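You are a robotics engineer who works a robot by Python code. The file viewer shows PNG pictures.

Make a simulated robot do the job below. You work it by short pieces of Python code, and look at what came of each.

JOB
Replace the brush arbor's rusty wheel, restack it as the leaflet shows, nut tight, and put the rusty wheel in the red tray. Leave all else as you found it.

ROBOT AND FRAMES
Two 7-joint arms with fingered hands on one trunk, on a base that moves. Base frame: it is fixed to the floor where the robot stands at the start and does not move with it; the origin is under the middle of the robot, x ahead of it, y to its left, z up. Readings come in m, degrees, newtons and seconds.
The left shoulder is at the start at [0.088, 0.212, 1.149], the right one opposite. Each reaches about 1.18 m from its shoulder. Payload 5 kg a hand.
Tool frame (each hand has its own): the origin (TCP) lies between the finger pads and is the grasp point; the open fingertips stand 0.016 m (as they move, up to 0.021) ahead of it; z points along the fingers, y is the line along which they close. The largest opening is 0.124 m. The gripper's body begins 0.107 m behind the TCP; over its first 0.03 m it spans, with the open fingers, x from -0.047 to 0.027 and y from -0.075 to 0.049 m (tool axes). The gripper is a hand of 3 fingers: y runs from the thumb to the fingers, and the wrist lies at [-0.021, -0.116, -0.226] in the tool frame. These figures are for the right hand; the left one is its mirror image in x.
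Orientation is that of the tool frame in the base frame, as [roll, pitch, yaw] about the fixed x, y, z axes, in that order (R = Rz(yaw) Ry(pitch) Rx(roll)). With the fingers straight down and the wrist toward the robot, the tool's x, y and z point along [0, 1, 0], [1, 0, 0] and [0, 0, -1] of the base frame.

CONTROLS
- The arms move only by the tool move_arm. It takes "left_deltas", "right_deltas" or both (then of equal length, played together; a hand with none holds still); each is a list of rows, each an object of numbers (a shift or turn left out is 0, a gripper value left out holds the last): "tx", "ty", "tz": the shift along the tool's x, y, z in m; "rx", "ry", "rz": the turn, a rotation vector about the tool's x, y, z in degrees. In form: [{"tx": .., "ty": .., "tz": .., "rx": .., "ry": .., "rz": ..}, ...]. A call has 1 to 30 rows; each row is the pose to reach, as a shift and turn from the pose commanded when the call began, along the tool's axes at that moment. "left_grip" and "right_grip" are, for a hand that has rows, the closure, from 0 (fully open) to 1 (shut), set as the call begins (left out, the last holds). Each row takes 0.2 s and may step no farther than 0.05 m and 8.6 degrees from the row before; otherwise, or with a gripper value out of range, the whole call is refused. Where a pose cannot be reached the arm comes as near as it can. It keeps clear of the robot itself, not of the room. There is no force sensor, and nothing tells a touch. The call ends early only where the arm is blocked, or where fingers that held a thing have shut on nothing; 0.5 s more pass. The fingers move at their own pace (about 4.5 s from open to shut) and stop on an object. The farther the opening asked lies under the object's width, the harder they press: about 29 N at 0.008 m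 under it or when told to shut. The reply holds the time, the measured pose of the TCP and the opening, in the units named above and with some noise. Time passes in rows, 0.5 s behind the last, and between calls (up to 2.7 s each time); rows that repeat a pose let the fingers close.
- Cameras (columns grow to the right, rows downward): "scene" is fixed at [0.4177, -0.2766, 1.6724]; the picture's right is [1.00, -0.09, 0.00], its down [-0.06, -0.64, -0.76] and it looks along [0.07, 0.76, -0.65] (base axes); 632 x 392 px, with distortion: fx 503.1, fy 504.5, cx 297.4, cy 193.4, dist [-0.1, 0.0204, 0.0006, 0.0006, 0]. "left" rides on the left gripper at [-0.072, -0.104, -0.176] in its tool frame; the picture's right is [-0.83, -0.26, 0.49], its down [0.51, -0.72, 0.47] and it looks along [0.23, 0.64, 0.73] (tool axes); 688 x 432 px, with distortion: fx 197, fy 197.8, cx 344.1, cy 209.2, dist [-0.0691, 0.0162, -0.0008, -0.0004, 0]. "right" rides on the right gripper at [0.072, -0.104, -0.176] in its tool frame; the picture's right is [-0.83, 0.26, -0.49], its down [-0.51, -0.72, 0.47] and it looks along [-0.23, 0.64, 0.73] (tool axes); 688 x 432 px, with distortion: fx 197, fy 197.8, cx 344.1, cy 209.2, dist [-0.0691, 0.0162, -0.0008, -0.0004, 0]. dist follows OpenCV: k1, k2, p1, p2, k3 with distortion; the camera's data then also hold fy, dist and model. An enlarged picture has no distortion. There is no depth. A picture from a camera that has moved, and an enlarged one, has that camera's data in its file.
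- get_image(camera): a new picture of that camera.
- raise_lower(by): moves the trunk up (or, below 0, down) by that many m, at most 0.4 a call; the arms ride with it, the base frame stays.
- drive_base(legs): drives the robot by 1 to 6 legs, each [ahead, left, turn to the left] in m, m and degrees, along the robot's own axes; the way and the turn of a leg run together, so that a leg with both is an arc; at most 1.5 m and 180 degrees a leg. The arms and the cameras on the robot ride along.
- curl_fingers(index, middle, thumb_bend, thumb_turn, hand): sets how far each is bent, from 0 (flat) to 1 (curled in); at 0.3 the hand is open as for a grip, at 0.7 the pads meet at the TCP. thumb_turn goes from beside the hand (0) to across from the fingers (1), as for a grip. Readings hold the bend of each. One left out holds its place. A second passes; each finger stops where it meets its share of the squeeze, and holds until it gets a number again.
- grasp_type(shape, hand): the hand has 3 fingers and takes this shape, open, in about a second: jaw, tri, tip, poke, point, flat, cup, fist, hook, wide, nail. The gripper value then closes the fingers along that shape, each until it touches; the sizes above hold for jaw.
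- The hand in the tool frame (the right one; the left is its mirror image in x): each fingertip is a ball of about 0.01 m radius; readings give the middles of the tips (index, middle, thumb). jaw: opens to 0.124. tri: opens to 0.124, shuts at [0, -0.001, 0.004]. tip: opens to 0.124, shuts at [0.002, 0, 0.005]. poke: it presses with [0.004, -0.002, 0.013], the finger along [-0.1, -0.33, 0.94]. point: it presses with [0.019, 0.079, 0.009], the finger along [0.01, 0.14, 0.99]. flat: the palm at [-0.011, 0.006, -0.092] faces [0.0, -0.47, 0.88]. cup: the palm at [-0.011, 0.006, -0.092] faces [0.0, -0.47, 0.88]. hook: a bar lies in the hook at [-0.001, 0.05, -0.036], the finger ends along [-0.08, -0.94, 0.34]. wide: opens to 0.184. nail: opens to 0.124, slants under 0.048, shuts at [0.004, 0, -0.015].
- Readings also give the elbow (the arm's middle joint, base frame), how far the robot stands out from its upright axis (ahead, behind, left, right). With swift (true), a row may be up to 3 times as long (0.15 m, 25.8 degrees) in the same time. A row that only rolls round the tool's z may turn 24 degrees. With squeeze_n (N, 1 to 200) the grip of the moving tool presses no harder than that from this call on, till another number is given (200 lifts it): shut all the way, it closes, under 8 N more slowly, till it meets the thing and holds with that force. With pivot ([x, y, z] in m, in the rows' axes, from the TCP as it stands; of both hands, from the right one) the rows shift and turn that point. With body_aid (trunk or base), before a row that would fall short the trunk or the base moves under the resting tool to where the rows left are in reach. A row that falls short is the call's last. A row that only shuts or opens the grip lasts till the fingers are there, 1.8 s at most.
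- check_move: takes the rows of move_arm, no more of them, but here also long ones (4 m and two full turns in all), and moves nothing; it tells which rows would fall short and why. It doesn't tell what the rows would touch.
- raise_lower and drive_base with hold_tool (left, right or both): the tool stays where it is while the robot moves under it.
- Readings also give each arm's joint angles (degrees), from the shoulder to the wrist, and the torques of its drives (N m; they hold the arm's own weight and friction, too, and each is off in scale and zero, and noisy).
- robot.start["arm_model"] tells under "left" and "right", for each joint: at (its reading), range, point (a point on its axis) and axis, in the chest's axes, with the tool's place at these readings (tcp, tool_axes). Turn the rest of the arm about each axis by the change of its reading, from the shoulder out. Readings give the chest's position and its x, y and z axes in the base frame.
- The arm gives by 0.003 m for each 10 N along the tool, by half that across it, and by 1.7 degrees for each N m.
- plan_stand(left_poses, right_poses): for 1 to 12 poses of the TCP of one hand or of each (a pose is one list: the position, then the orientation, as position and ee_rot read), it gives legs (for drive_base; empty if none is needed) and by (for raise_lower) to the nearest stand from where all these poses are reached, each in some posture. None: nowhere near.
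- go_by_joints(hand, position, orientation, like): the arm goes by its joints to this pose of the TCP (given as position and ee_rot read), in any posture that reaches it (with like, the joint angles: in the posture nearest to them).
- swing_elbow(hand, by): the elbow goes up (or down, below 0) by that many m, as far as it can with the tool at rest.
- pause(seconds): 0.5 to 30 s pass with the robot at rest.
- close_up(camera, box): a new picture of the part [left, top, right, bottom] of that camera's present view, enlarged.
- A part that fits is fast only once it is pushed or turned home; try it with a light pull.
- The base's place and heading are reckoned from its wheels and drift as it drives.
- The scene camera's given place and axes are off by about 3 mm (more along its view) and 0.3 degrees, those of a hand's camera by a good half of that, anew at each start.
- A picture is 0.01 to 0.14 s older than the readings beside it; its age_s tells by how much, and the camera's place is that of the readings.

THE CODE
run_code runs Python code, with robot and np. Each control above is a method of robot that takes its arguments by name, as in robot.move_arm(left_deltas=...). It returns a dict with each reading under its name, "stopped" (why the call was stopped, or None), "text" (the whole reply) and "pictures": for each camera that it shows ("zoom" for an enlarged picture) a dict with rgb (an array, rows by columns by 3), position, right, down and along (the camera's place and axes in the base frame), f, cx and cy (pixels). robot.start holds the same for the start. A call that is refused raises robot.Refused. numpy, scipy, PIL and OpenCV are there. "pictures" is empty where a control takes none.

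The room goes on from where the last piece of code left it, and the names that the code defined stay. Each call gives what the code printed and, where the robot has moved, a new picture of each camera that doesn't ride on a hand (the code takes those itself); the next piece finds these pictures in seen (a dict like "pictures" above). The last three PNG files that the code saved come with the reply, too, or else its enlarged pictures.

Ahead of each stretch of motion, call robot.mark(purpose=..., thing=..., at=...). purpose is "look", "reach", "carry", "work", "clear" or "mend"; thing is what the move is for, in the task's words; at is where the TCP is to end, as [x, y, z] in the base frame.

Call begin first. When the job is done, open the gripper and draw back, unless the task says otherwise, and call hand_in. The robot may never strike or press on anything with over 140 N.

Request:
begin()

```text
The code runs in /workdir/runs/start0.
t: 0.0
left_position: [0.4941, 0.6199, 1.0368]
left_ee_rot: [180.0, -0.1, 90.0]
left_width: 0.1233
left_shape: jaw
left_bend: [0.3, 0.3, 0.3, 0.97]
left_fingertips: [[-0.0091, 0.0712, 0.0034], [0.0156, 0.0709, 0.0051], [0.0, -0.0723, 0.0029]]
left_joint angles: [13.5, 64.1, 57.7, 118.8, 77.0, -95.3, 6.4]
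left_joint torques: [6.55, 29.83, 20.32, 2.08, 0.23, 1.95, 0.17]
left_elbow: [0.0463, 0.6567, 0.973]
right_position: [0.8037, 0.012, 1.0635]
right_ee_rot: [-180.0, 0.0, 90.0]
right_width: 0.1238
right_shape: jaw
right_bend: [0.3, 0.3, 0.3, 0.97]
right_fingertips: [[0.0104, 0.0716, 0.004], [-0.0153, 0.0712, 0.0053], [0.0002, -0.0724, 0.0027]]
right_joint angles: [97.5, 9.7, -36.1, 99.5, 25.7, -115.2, 41.6]
right_joint torques: [41.79, -3.87, 11.86, 7.12, -0.54, 0.92, 0.18]
right_elbow: [0.5302, -0.2716, 0.9706]
trunk travel left (down, up): [-0.341, 0.223]
robot x, y, heading: [0.0029, -0.001, 0.1]
stands out: [0.9, 0.286, 0.743, 0.353]
chest position: [0.07, -0.0001, 1.1597]
chest axes: [[0.8385, 0.0, -0.5449], [0.0, 1.0, 0.0], [0.5449, 0.0, 0.8385]]
at 0 s; pictures: scene
```

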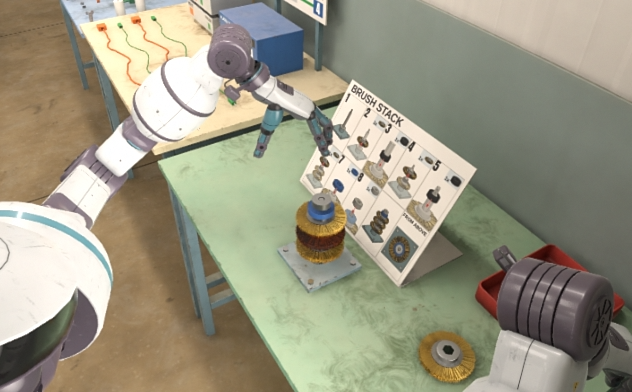

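```python
from PIL import Image
import json
def save(p,name,scale=1):
    im=Image.fromarray(p['rgb'])
    if scale!=1: im=im.resize((int(im.width*scale),int(im.height*scale)),Image.LANCZOS)
    im.save(name)
r=robot.close_up(camera='scene',box=[290,70,490,300]); z=r['pictures']['zoom']; print(z['rgb'].shape, r['text']); save(z,'a.png')
r=robot.get_image(camera='left'); save(r['pictures']['left'],'b.png',2); print(r['text'])
r=robot.get_image(camera='right'); save(r['pictures']['right'],'c.png',2)
print(robot.start.keys()); print(robot.start['arm_model'])
print({k:v for k,v in r['pictures']['right'].items() if k!='rgb'})
```

```text
(389, 632, 3) 1.66 times; it has an f, cx and cy of its own
taken
dict_keys(['stopped', 'text', 't', 'left_position', 'left_ee_rot', 'left_width', 'left_shape', 'left_bend', 'left_fingertips', 'left_joint angles', 'left_joint torques', 'left_elbow', 'right_position', 'right_ee_rot', 'right_width', 'right_shape', 'right_bend', 'right_fingertips', 'right_joint angles', 'right_joint torques', 'right_elbow', 'trunk travel left (down, up)', 'robot x, y, heading', 'stands out', 'chest position', 'chest axes', 'pictures', 'arm_model'])
{'left': {'at': [13.51, 64.13, 57.67, 118.82, 77.01, -95.33, 6.38], 'range': [[-66.0, 170.0], [-23.0, 147.0], [-147.0, 147.0], [2.0, 144.0], [-164.0, 164.0], [-115.0, 115.0], [-172.0, 172.0]], 'point': [[0.02, 0.1279, 0.0], [0.02, 0.2117, 0.0], [0.0346, 0.3409, -0.0609], [0.0811, 0.6554, -0.1719], [0.1256, 0.6745, -0.0344], [0.2009, 0.6412, 0.2544], [0.2526, 0.6412, 0.2356]], 'axis': [[0.0, -1.0, 0.0], [0.9723, 0.0, 0.2336], [-0.1019, -0.8998, 0.4243], [0.934, -0.2333, -0.2704], [-0.2508, 0.1107, -0.9617], [-0.0379, -0.9938, -0.1045], [-0.9398, -0.0001, 0.3417]], 'slides': [False, False, False, False, False, False, False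], 'tcp': [0.4209, 0.6199, 0.1284], 'tool_axes': [[-0.0001, 1.0, 0.0001], [0.8385, 0.0, 0.5449], [0.5449, 0.0001, -0.8385]]}, 'right': {'at': [97.52, 9.68, -36.09, 99.47, 25.69, -115.17, 41.57], 'range': [[-66.0, 170.0], [-23.0, 147.0], [-147.0, 147.0], [2.0, 144.0], [-164.0, 164.0], [-115.0, 115.0], [-172.0, 172.0]], 'point': [[0.02, -0.128, 0.0], [0.02, -0.2117, 0.0], [0.1603, -0.2359, 0.0185], [0.4873, -0.2713, 0.0909], [0.4981, -0.189, 0.2108], [0.4475, -0.0086, 0.4455], [0.4992, -0.0086, 0.4267]], 'axis': [[0.0, -1.0, 0.0], [0.1308, 0.0, -0.9914], [0.9773, -0.1681, 0.1289], [-0.2117, -0.7966, 0.5663], [-0.1683, 0.6005, 0.7818], [0.2267, -0.7482, 0.6235], [0.9398, 0.0, -0.3417]], 'slides': [False, False, False, False, False, False, False], 'tcp': [0.6675, 0.0127, 0.3195], 'tool_axes': [[0.0, 1.0, 0.0001], [0.8385, -0.0001, 0.545], [0.545, 0.0, -0.8385]]}}
{'position': array([0.7014, 0.0858, 1.2409]), 'right': array([ 0.262 , -0.8305,  0.4915]), 'down': array([-0.7214, -0.5068, -0.4718]), 'along': array([ 0.6411, -0.231 , -0.7319]), 'f': 197.0, 'cx': 344.1, 'cy': 209.2, 'fy': 197.8, 'dist': array([-0.0691,  0.0162, -0.0008, -0.0004,  0.    ]), 'model': 'radial', 'age_s': 0.048}
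at 0 s; pictures: a.png, b.png, c.png
```

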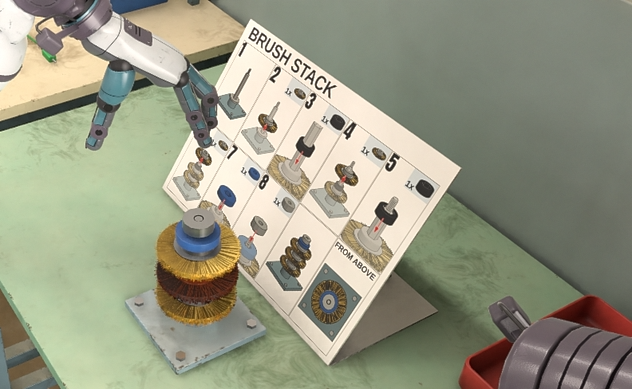

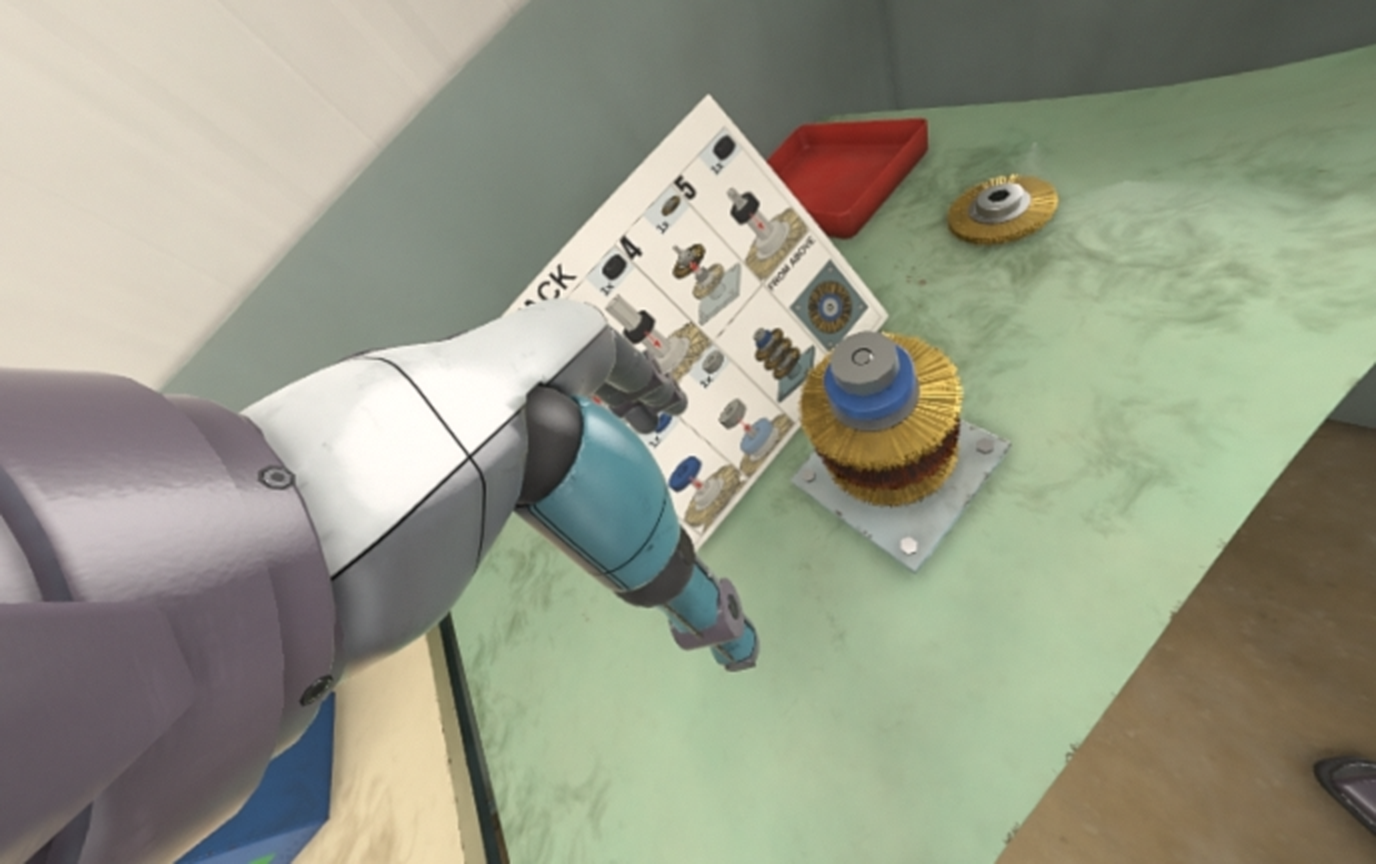

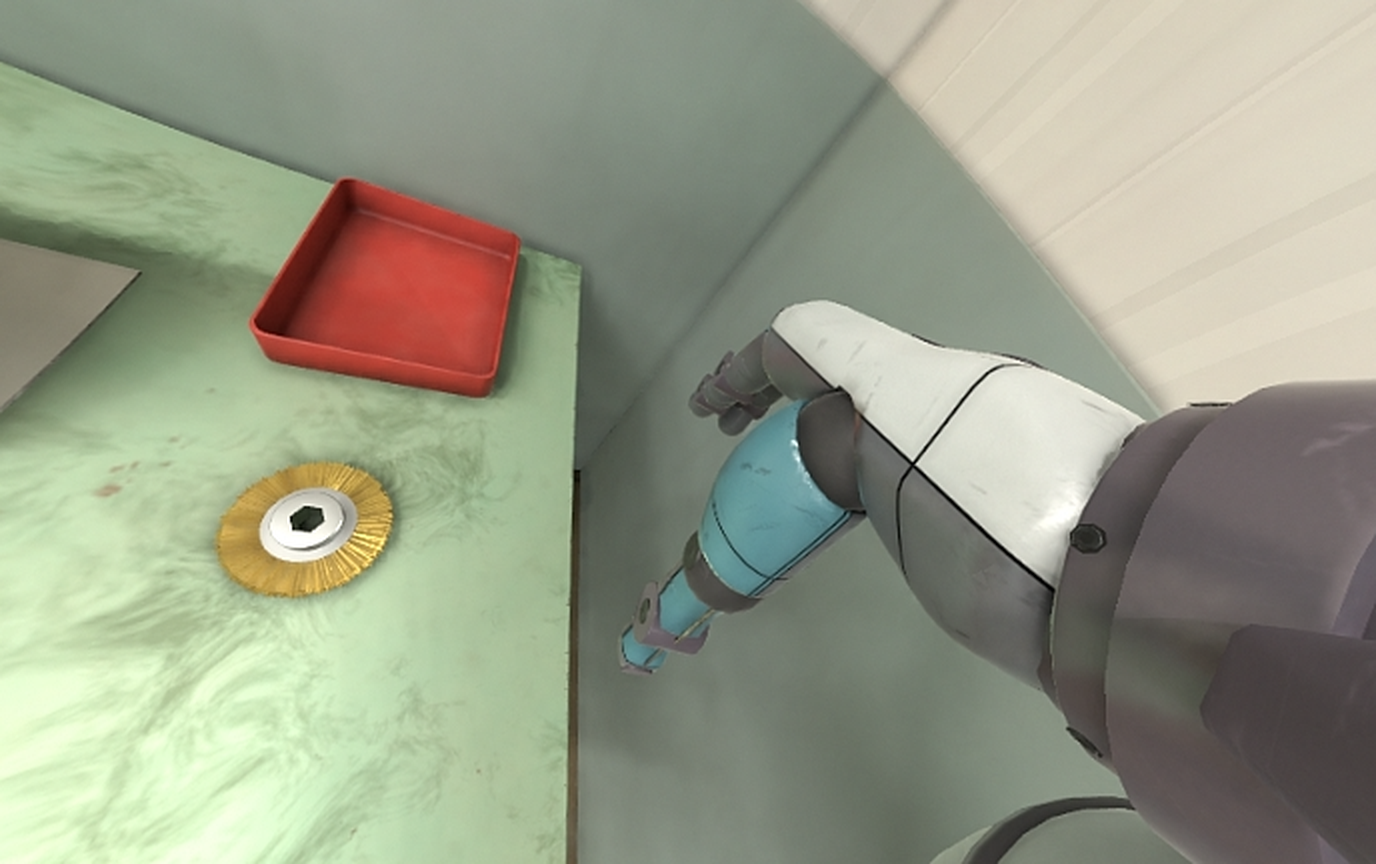

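```python
def cu(cam,box,name=None,scale=2):
    r=robot.close_up(camera=cam,box=box); z=r['pictures']['zoom']; print(r['text'])
    if name: save(z,name,scale)
    return z
z1=cu('scene',[325,85,425,170],'a.png')
z2=cu('scene',[360,130,480,230],'b.png')
z3=cu('scene',[335,190,445,280],'c.png')
```

```text
4.53 times; it has an f, cx and cy of its own
3.85 times; it has an f, cx and cy of its own
4.29 times; it has an f, cx and cy of its own
at 0 s; pictures: a.png, b.png, c.png
```

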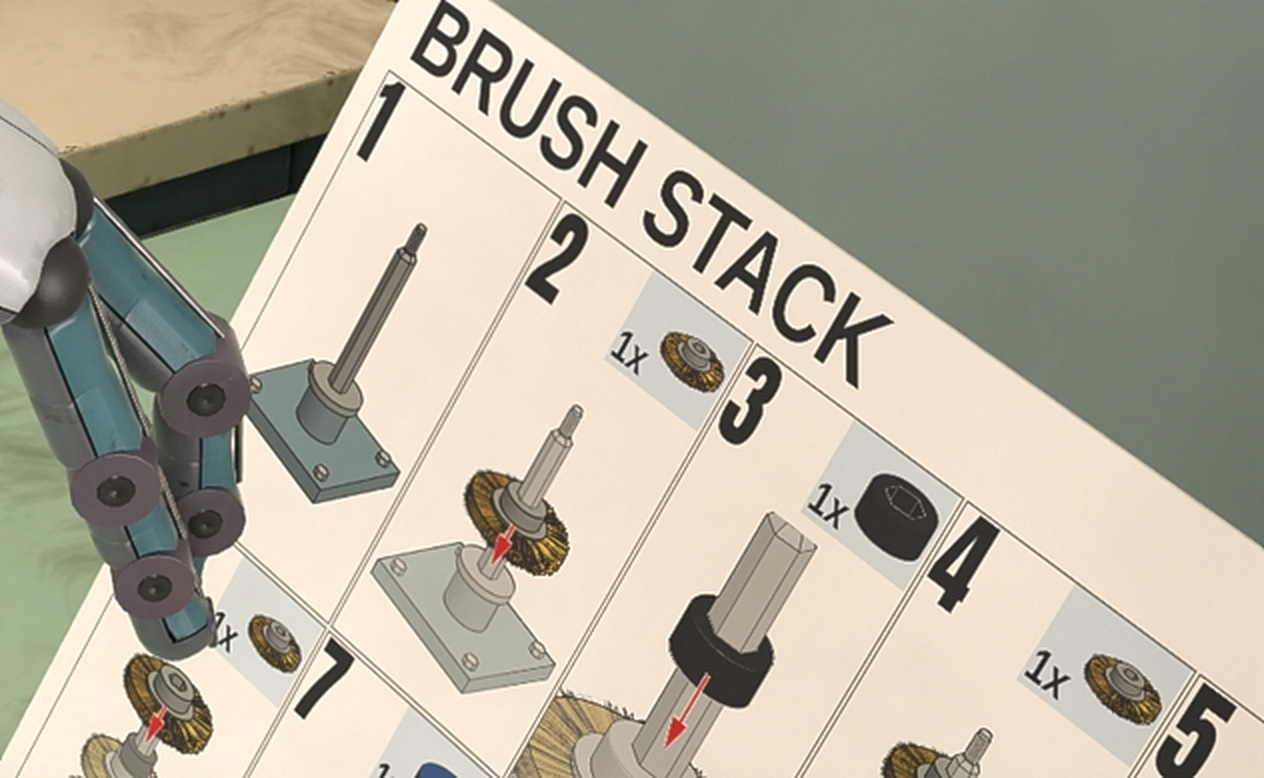

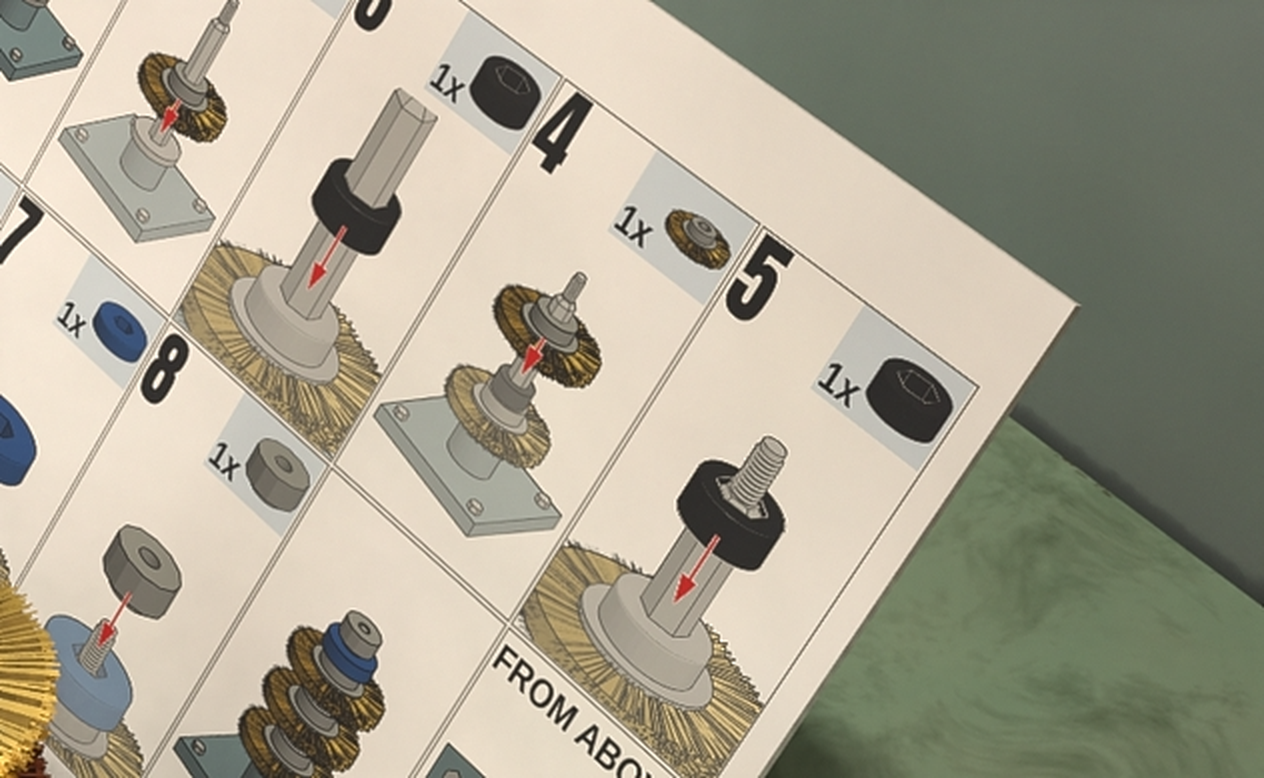

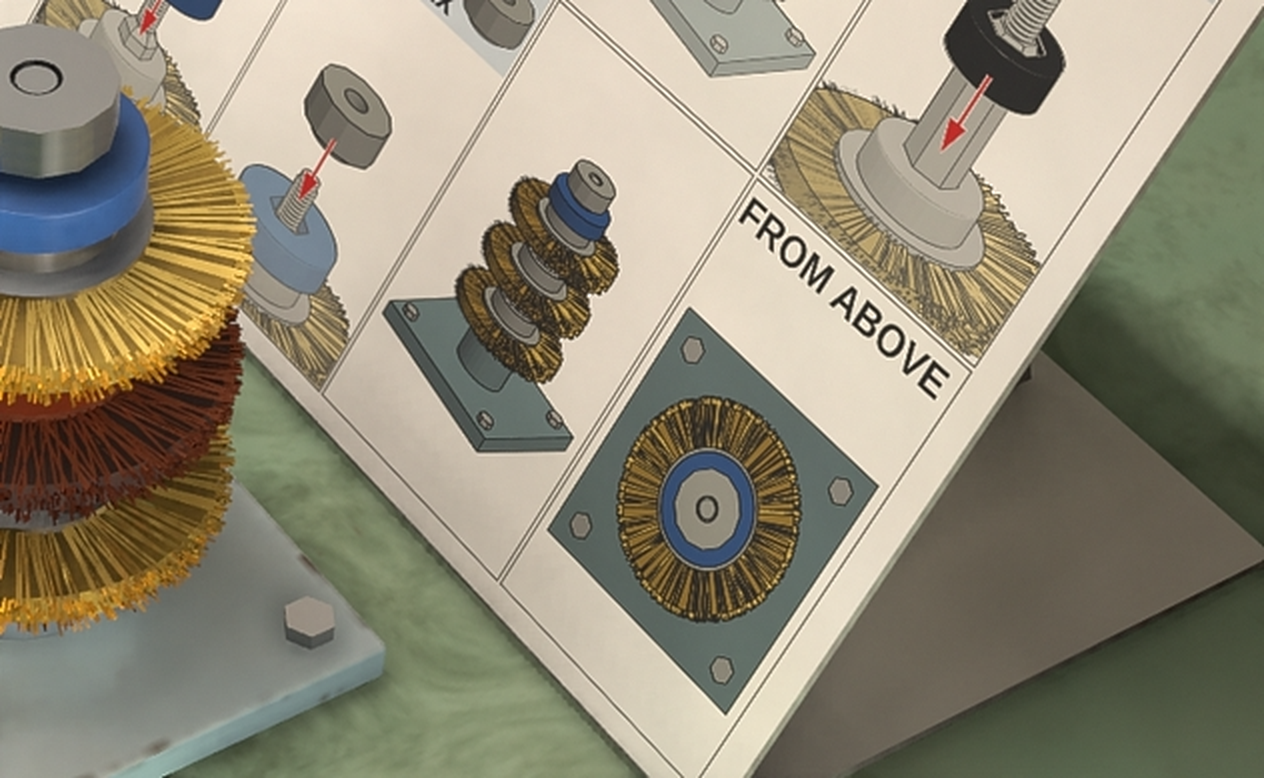

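```python
zs=cu('scene',[270,185,370,300],'a.png')
zl=cu('left',[385,155,515,295],'b.png')
zw=cu('scene',[410,325,485,390],'c.png')
for z in (zs,zl,zw): print({k:v for k,v in z.items() if k!='rgb'}, z['rgb'].shape)
```

```text
3.38 times; it has an f, cx and cy of its own
2.94 times; it has an f, cx and cy of its own
5.65 times; it has an f, cx and cy of its own
{'position': array([ 0.4177, -0.2766,  1.6724]), 'right': array([ 0.9957, -0.0925,  0.    ]), 'down': array([-0.0597, -0.6423, -0.7641]), 'along': array([ 0.0707,  0.7608, -0.6451]), 'f': 1698.3, 'cx': 239.1, 'cy': 28.1, 'age_s': 0.095} (389, 632, 3)
{'position': array([0.3894, 0.5476, 1.2138]), 'right': array([-0.2612, -0.8303, -0.4923]), 'down': array([-0.7214,  0.5068, -0.472 ]), 'along': array([ 0.6414,  0.2318, -0.7314]), 'f': 578.9, 'cx': 17.3, 'cy': 166.4, 'age_s': 0.039} (433, 688, 3)
{'position': array([ 0.4177, -0.2766,  1.6724]), 'right': array([ 0.9957, -0.0925,  0.    ]), 'down': array([-0.0597, -0.6423, -0.7641]), 'along': array([ 0.0707,  0.7608, -0.6451]), 'f': 2840.0, 'cx': -549.8, 'cy': -748.9, 'age_s': 0.095} (389, 632, 3)
at 0 s; pictures: a.png, b.png, c.png
```

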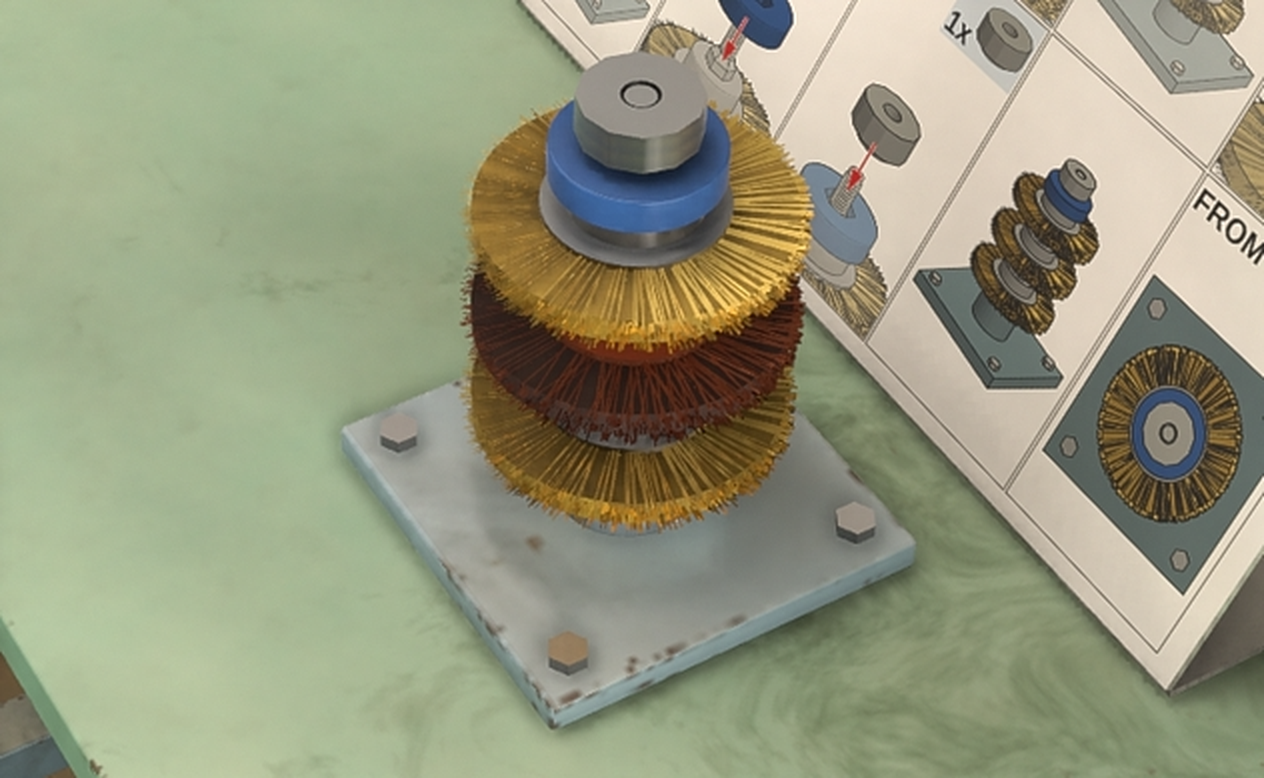

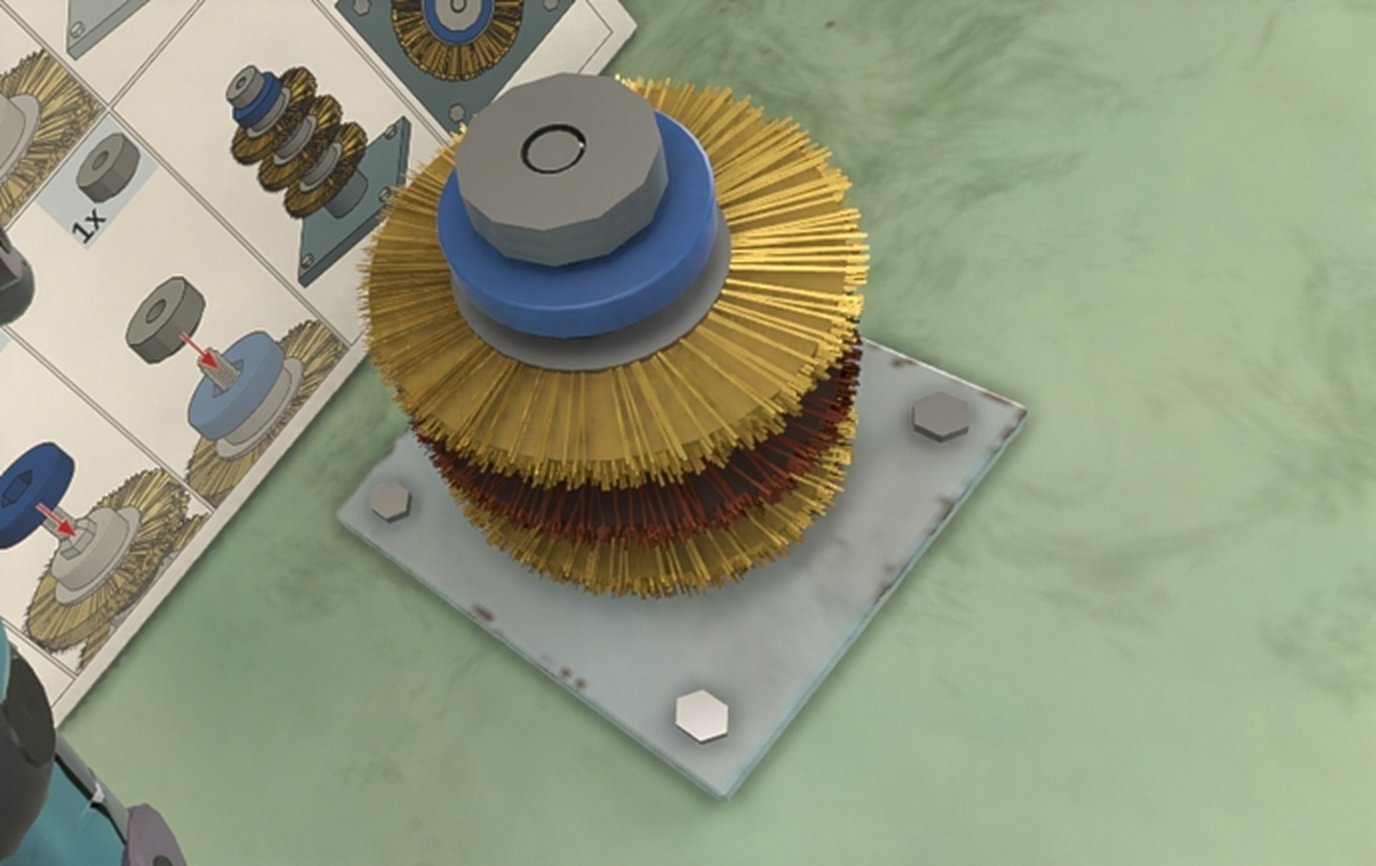

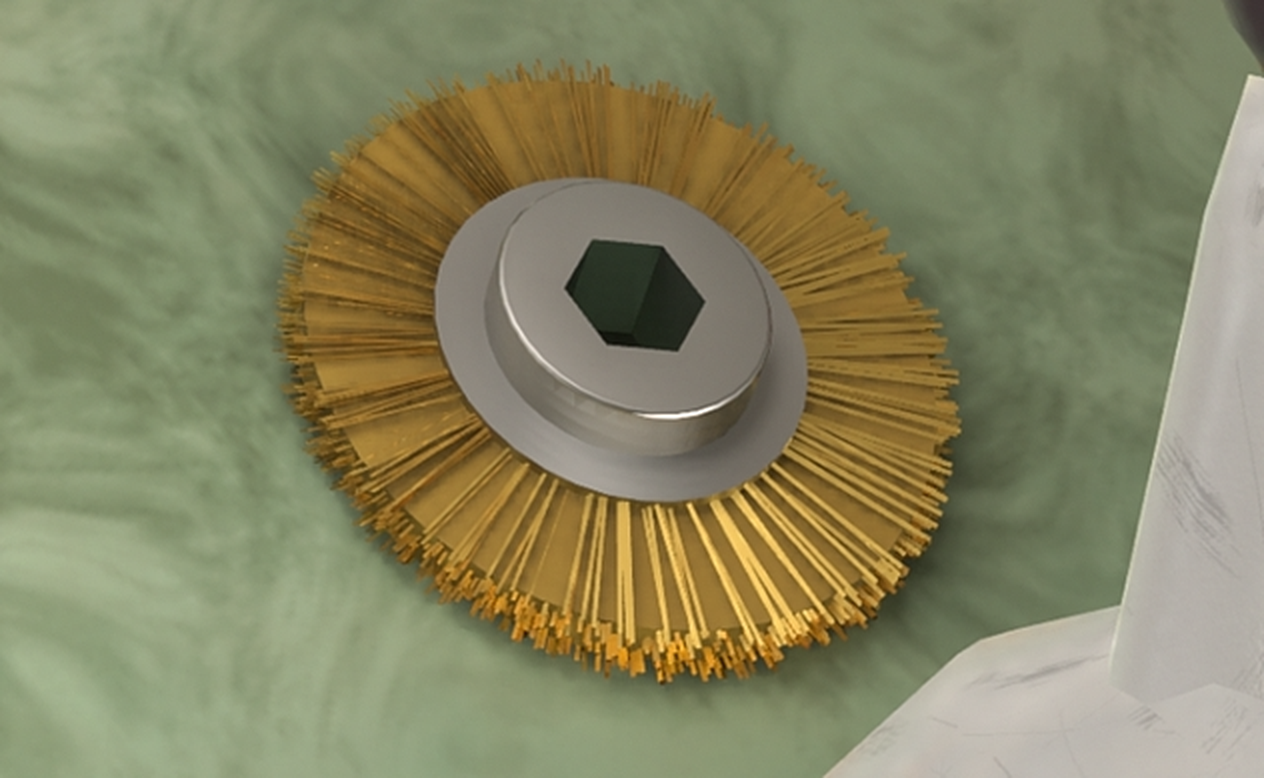

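```python
import cv2
from scipy.spatial.transform import Rotation as Rot
from scipy.optimize import least_squares
np.set_printoptions(precision=4,suppress=True,linewidth=160)
def camR(p): return np.array([p['right'],p['down'],p['along']])
def ray(p,u,v,s=1):
    # u,v in picture scaled by s
    u=(u+0.5)/s-0.5; v=(v+0.5)/s-0.5
    fy=p.get('fy',p['f'])
    if p.get('dist') is not None:
        K=np.array([[p['f'],0,p['cx']],[0,fy,p['cy']],[0,0,1]])
        x,y=cv2.undistortPointsIter(np.array([[[u,v]]],float),K,np.array(p['dist']),None,None,(3,100,1e-9))[0,0]
    else: x=(u-p['cx'])/p['f']; y=(v-p['cy'])/fy
    d=camR(p).T@np.array([x,y,1.]); return np.array(p['position']),d/np.linalg.norm(d)
def proj(p,X,s=1):
    X=np.atleast_2d(X); c=(X-p['position'])@camR(p).T
    x=c[:,0]/c[:,2]; y=c[:,1]/c[:,2]
    if p.get('dist') is not None:
        k1,k2,p1,p2,k3=p['dist']; r2=x*x+y*y; f=1+k1*r2+k2*r2*r2+k3*r2**3
        x,y=x*f+2*p1*x*y+p2*(r2+2*x*x), y*f+p1*(r2+2*y*y)+2*p2*x*y
    uv=np.c_[p['f']*x+p['cx'],p.get('fy',p['f'])*y+p['cy']]
    return (uv+0.5)*s-0.5
def tri(*rays):
    A=np.zeros((3,3));b=np.zeros(3)
    for o,d in rays:
        M=np.eye(3)-np.outer(d,d);A+=M;b+=M@o
    X=np.linalg.solve(A,b)
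    return X,[round(float(np.linalg.norm(np.cross(X-o,d))),4) for o,d in rays]
def onz(r,z):
    o,d=r; return o+d*(z-o[2])/d[2]
print('nut',tri(ray(zs,640,95,2),ray(zl,553,149,2)))
print('bolt',tri(ray(zs,399,426,2),ray(zl,702,713,2)))
print('bolt',tri(ray(zs,568,647,2),ray(zl,941,412,2)))
print('corner',tri(ray(zs,343,430,2),ray(zl,724,795,2)))
print('corner',tri(ray(zs,554,710,2),ray(zl,1026,409,2)))
zr=cu('right',[100,220,210,310],'a.png')
zl2=cu('left',[465,75,540,135],'b.png')
zt=cu('right',[110,75,280,210],'c.png')
```

```text
nut (array([0.5405, 0.4939, 1.0022]), [0.0028, 0.0028])
bolt (array([0.4681, 0.5212, 0.8356]), [0.0035, 0.0035])
bolt (array([0.514 , 0.4209, 0.8351]), [0.0032, 0.0032])
corner (array([0.4492, 0.5281, 0.8279]), [0.0033, 0.0033])
corner (array([0.5073, 0.4019, 0.8276]), [0.003, 0.003])
4.44 times; it has an f, cx and cy of its own
6.46 times; it has an f, cx and cy of its own
2.99 times; it has an f, cx and cy of its own
at 0 s; pictures: a.png, b.png, c.png
```

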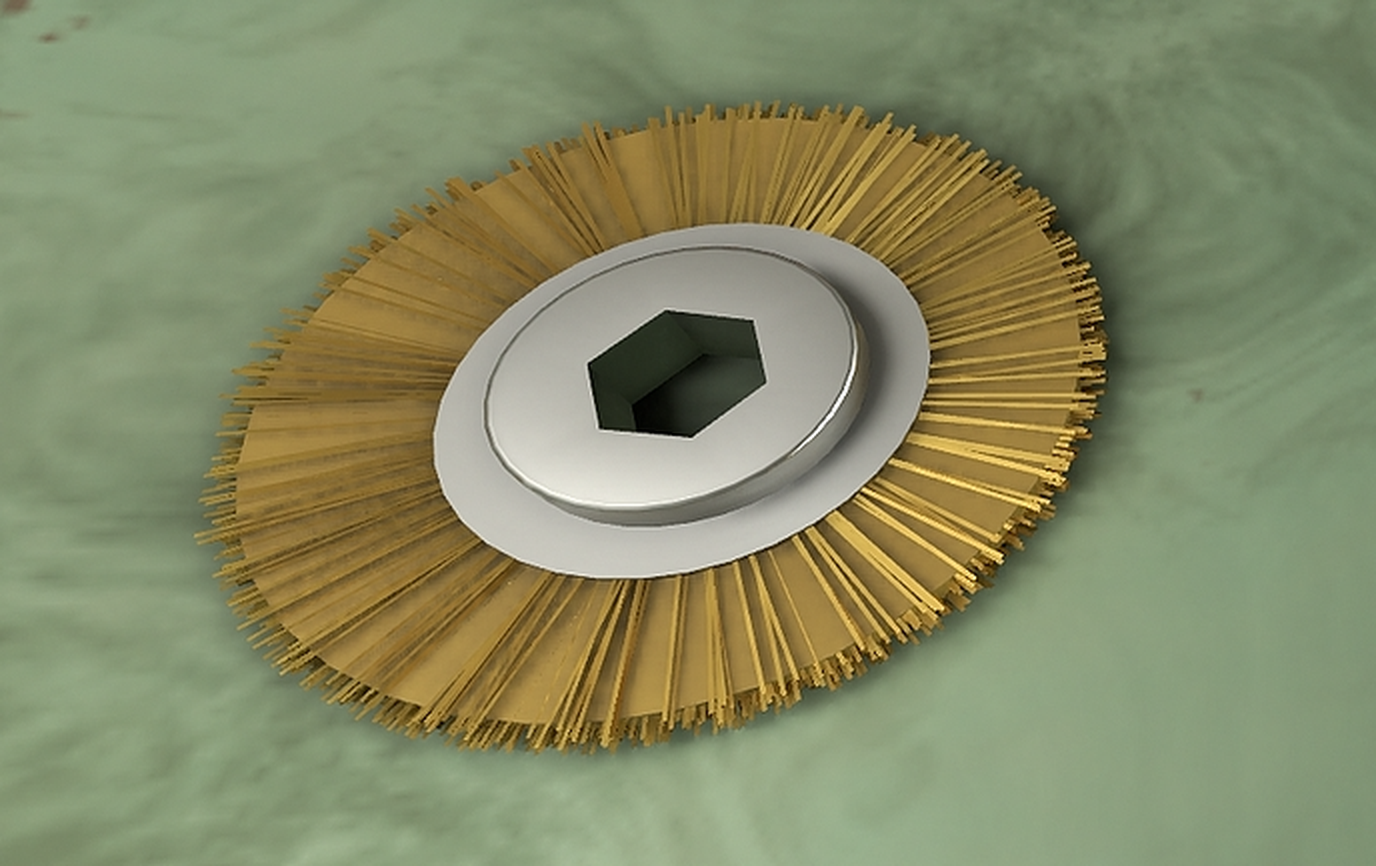

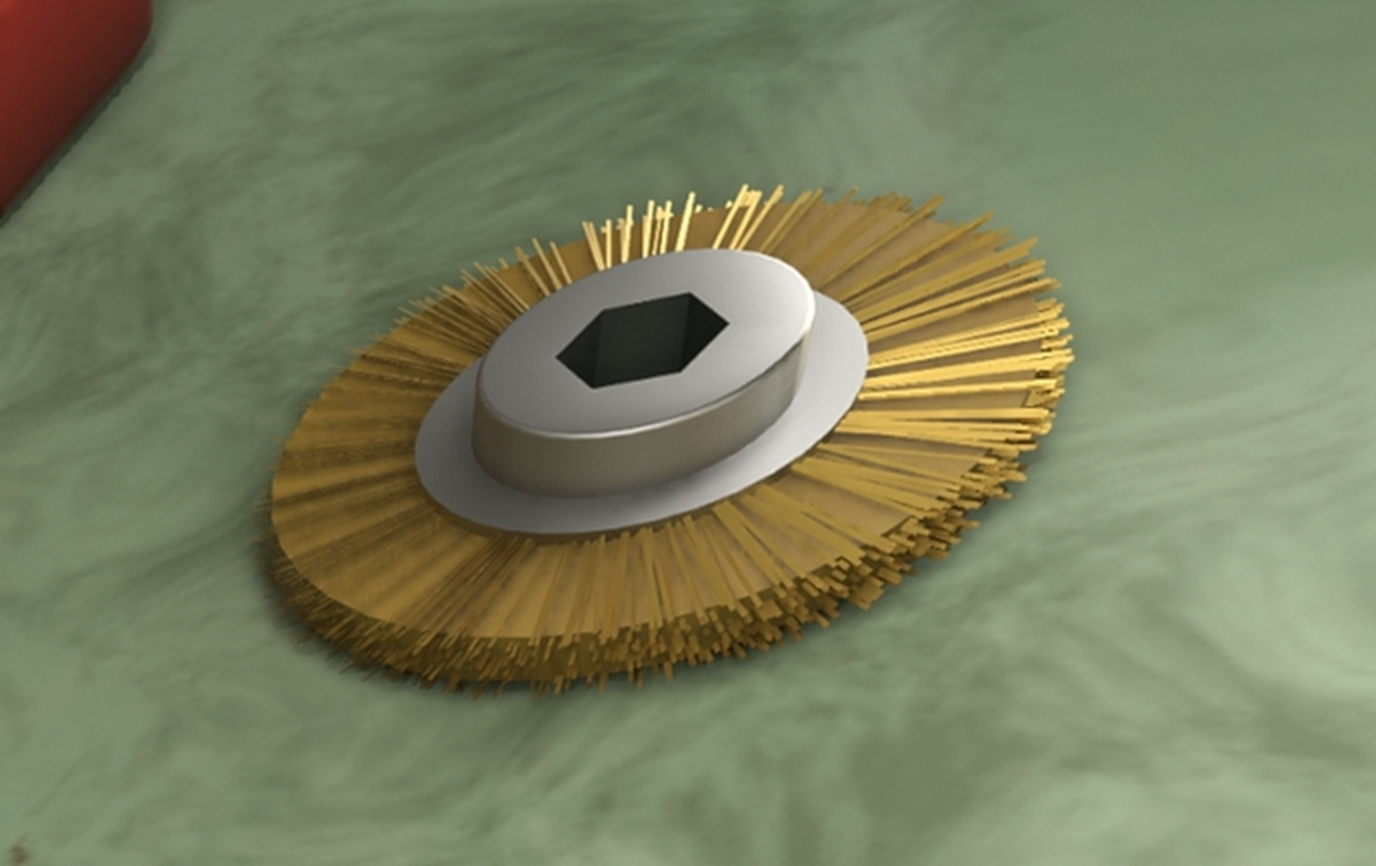

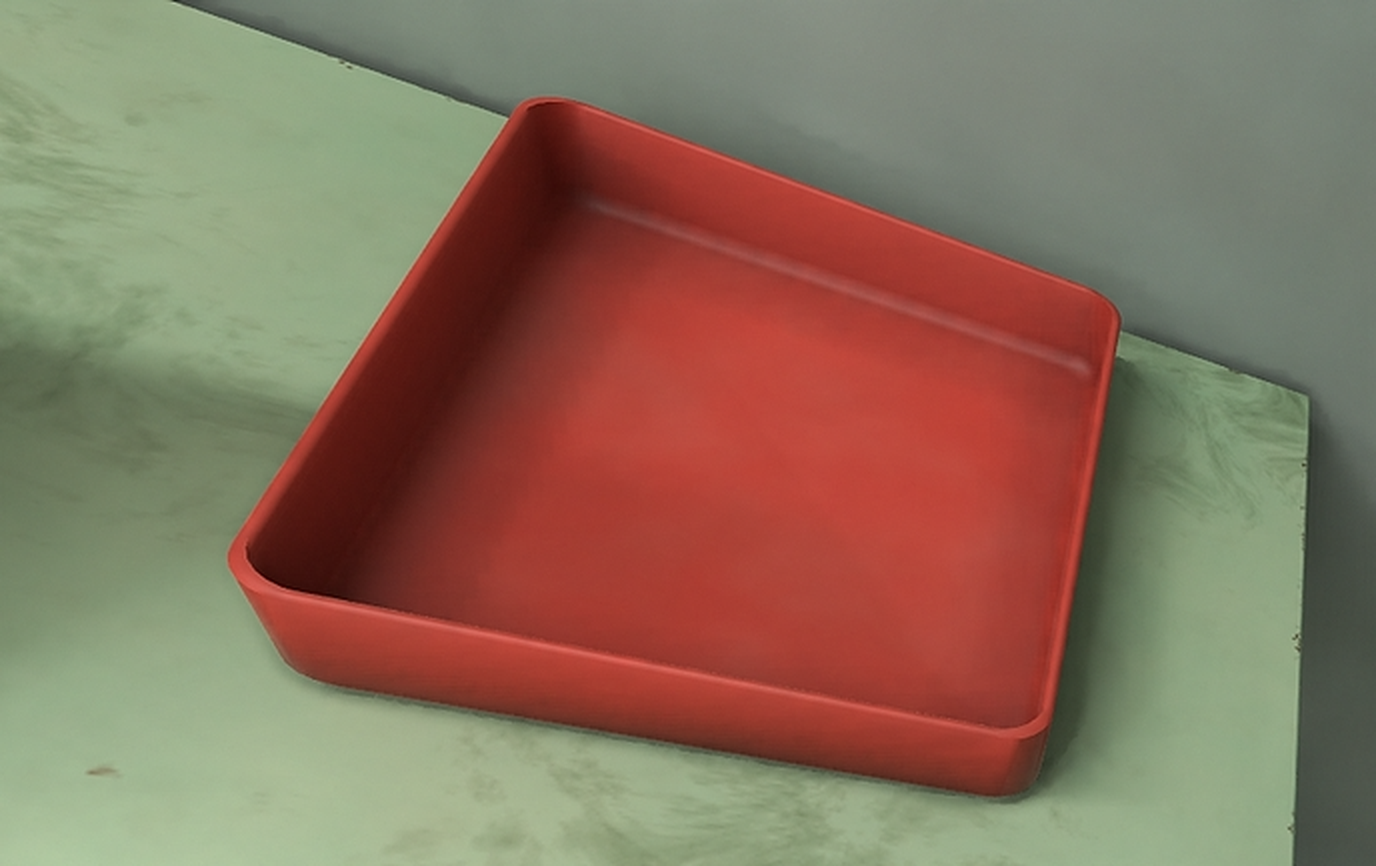

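```python
hs=np.array([[593,239],[663,246],[705,302],[679,351],[607,345],[565,289]])
hr=np.array([[667,309],[753,321],[766,381],[692,437],[600,430],[587,365]])
hl=np.array([[605,309],[692,292],[728,323],[681,371],[592,388],[556,357]])
rs,rr,rl=ray(zw,*hs.mean(0),2),ray(zr,*hr.mean(0),2),ray(zl2,*hl.mean(0),2)
print(tri(rs,rr,rl),tri(rs,rr),tri(rs,rl),tri(rr,rl),sep='\n')
zz=tri(rs,rr,rl)[0][2]
for p,h in((zw,hs),(zr,hr),(zl2,hl)):
    P=np.array([onz(ray(p,*q,2),zz) for q in h]); c=P.mean(0); d=P-c
    print(c,np.linalg.norm(d,axis=1),np.degrees(np.arctan2(d[:,1],d[:,0]))%60)
S0=robot.start['pictures']['scene']
T=0.818
for n,q in dict(tabcorner=(157,162),tabedge=(297,391),tabback=(545,241),tabback2=(470,184),leafL=(300,181),leafR=(400,287),leafback=(462,254)).items():
    print(n,onz(ray(S0,*q),T))
L0=robot.get_image(camera='left')['pictures']['left'];R0=robot.get_image(camera='right')['pictures']['right']
print('leaf top right',tri(ray(S0,476,169),ray(L0,709,95,2)))
print('leaf bot right',tri(ray(S0,400,287),ray(L0,888,318,2)))
for q in [(530,97),(1120,300),(1045,735),(228,570)]: print('tray',onz(ray(zt,*q,2),T+0.04))
for q in [(1030,795),(300,675)]: print('traybot',onz(ray(zt,*q,2),T))
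print('tab corner',onz(ray(zt,1308,397,2),T),onz(ray(R0,568,860,2),T))
```

```text
(array([0.7524, 0.2225, 0.8449]), [0.0041, 0.0035, 0.0015])
(array([0.7569, 0.2318, 0.8249]), [0.002, 0.002])
(array([0.7528, 0.2203, 0.8435]), [0.0022, 0.0022])
(array([0.7519, 0.2245, 0.8483]), [0.0008, 0.0008])
[0.75   0.2182 0.8449] [0.0114 0.0114 0.0112 0.0113 0.0114 0.0114] [48.1935 48.3914 48.1039 49.3703 48.3871 49.0163]
[0.7532 0.2262 0.8449] [0.0116 0.0113 0.0112 0.0114 0.0115 0.0114] [47.6086 48.1779 49.6708 48.6237 49.256  49.688 ]
[0.7544 0.2213 0.8449] [0.0112 0.0113 0.0111 0.0112 0.0113 0.0113] [47.598  46.754  48.2117 48.7634 47.2929 48.5172]
tabcorner [0.1231 0.9071 0.818 ]
tabedge [0.4592 0.1787 0.818 ]
tabback [1.0916 0.4985 0.818 ]
tabback2 [0.983  0.7271 0.818 ]
leafL [0.5232 0.7821 0.818 ]
leafR [0.704  0.3977 0.818 ]
leafback [0.8727 0.4785 0.818 ]
leaf top right (array([0.8358, 0.4589, 1.085 ]), [0.0011, 0.0011])
leaf bot right (array([0.7046, 0.3971, 0.82  ]), [0.0013, 0.0013])
tray [1.0735 0.4635 0.858 ]
tray [1.162  0.2831 0.858 ]
tray [0.9434 0.1841 0.858 ]
tray [0.8625 0.3675 0.858 ]
traybot [0.9425 0.1843 0.818 ]
traybot [0.8607 0.3605 0.818 ]
tab corner [1.2287 0.2086 0.818 ] [ 0.6114 -0.0783  0.818 ]
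at 0 s; pictures: none, as the robot has not moved
```

```python
from PIL import ImageDraw
def circ(c,r,z,n=180):
    a=np.linspace(0,2*np.pi,n+1); return np.c_[c[0]+r*np.cos(a),c[1]+r*np.sin(a),np.full(n+1,z)]
def overlay(p,curves,name,s=2,cols=None):
    im=Image.fromarray(p['rgb']); im=im.resize((int(im.width*s),int(im.height*s)),Image.LANCZOS); d=ImageDraw.Draw(im)
    cs=cols or ['red','cyan','magenta','lime','blue','white','black','orange']
    for i,C in enumerate(curves):
        uv=proj(p,C,s)
        if len(uv)==1: u,v=uv[0]; d.ellipse([u-3,v-3,u+3,v+3],outline=cs[i%len(cs)])
        else: d.line([tuple(q) for q in uv],fill=cs[i%len(cs)],width=1)
    im.save(name)
def fit_rz(p,pts,c,s=2,z0=0.9):
    rays=[ray(p,*q,s) for q in pts]
    f=lambda x:[np.linalg.norm(onz(r,x[1])[:2]-c[:2])-x[0] for r in rays]
    o=least_squares(f,[0.03,z0]); return o.x, np.abs(o.fun).max()
cw=onz(ray(zl2,*hl.mean(0),2),0.847)
print('hubtop',fit_rz(zl2,[(480,390),(580,436),(700,410),(813,310),(720,248),(560,289)],cw,z0=0.847))
print('hubbot',fit_rz(zl2,[(473,450),(520,488),(580,497),(700,470),(798,380)],cw,z0=0.84))
print('flange',fit_rz(zl2,[(415,455),(470,520),(560,534),(700,508),(820,440),(869,360),(830,300),(450,385)],cw,z0=0.84))
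print('disc top',fit_rz(zl2,[(272,500),(320,590),(420,630),(520,637),(310,410),(800,580),(1035,310)],cw,z0=0.84))
cn=onz(ray(zl,553,149,2),1.003)
print(cn)
nutpts=[(577,72),(626,82),(658,112),(665,153),(644,193),(601,222),(548,231),(498,221),(463,192),(455,151),(479,109),(524,81)]
P=np.array([onz(ray(zl,*q,2),1.003) for q in nutpts]); d=P-P.mean(0); print(P.mean(0),np.linalg.norm(d,axis=1),np.degrees(np.arctan2(d[:,1],d[:,0]))%30)
cs=onz(ray(zs,640,95,2),1.003);print(cs)
def zfor(p,q,c,r,s=2):
    o,d=ray(p,*q,s); a=d[:2]@d[:2]; b=2*d[:2]@(o[:2]-c[:2]); cc=(o[:2]-c[:2])@(o[:2]-c[:2])-r*r
    t=(-b-np.sqrt(b*b-4*a*cc))/2/a; return round((o+t*d)[2],4)
for n,q,r in [('nut top',(640,138),.0218),('nut bot',(640,172),.0218),('blue top',(640,205),.03),('blue bot',(640,233),.03),('hub bot',(640,249),.022),('flange',(638,267),.032),('disc top',(638,325),.055),('rusty flange',(636,362),.032),('rusty disc',(636,418),.055),('low flange',(634,450),.032),('low disc',(634,505),.055)]:
    print(n,zfor(zs,q,cs,r))
print('blue',fit_rz(zs,[(548,148),(570,185),(640,205),(700,190),(729,148),(570,106)],cs,z0=0.98))
print('flange',fit_rz(zs,[(540,200),(565,243),(638,267),(700,250),(732,203)],cs,z0=0.96))
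print('disc',fit_rz(zs,[(471,205),(500,275),(560,313),(510,130),(780,270)],cs,z0=0.96))
_=cu('left',[290,160,400,345],'a.png'); _=cu('scene',[245,95,340,165],'b.png')
```

```text
hubtop (array([0.0215, 0.8468]), np.float64(0.00015140718129998468))
hubbot (array([0.0215, 0.8349]), np.float64(0.00044086783884785333))
flange (array([0.0299, 0.8347]), np.float64(0.0002305318368801372))
disc top (array([0.0507, 0.8321]), np.float64(0.0006198467620944989))
[0.5432 0.4946 1.003 ]
[0.5421 0.4939 1.003 ] [0.0202 0.0197 0.0193 0.0197 0.0202 0.0203 0.0197 0.0196 0.0202 0.0212 0.0216 0.0212] [19.4704 19.1841 17.7562 16.916  18.6991 21.4314 23.5062 23.1753 20.8827 19.2382 18.0942 18.8812]
[0.5378 0.4905 1.003 ]
nut top 1.005
nut bot 0.9914
blue top 0.9856
blue bot 0.9742
hub bot 0.96
flange 0.962
disc top 0.9602
rusty flange 0.9214
rusty disc 0.9204
low flange 0.8818
low disc 0.8814
blue (array([0.0275, 0.983 ]), np.float64(0.0004677710201390871))
flange (array([0.0296, 0.96  ]), np.float64(0.00034646718409134594))
disc (array([0.052 , 0.9573]), np.float64(0.00101488672896511))
2.28 times; it has an f, cx and cy of its own
5.54 times; it has an f, cx and cy of its own
at 0 s; pictures: a.png, b.png
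```

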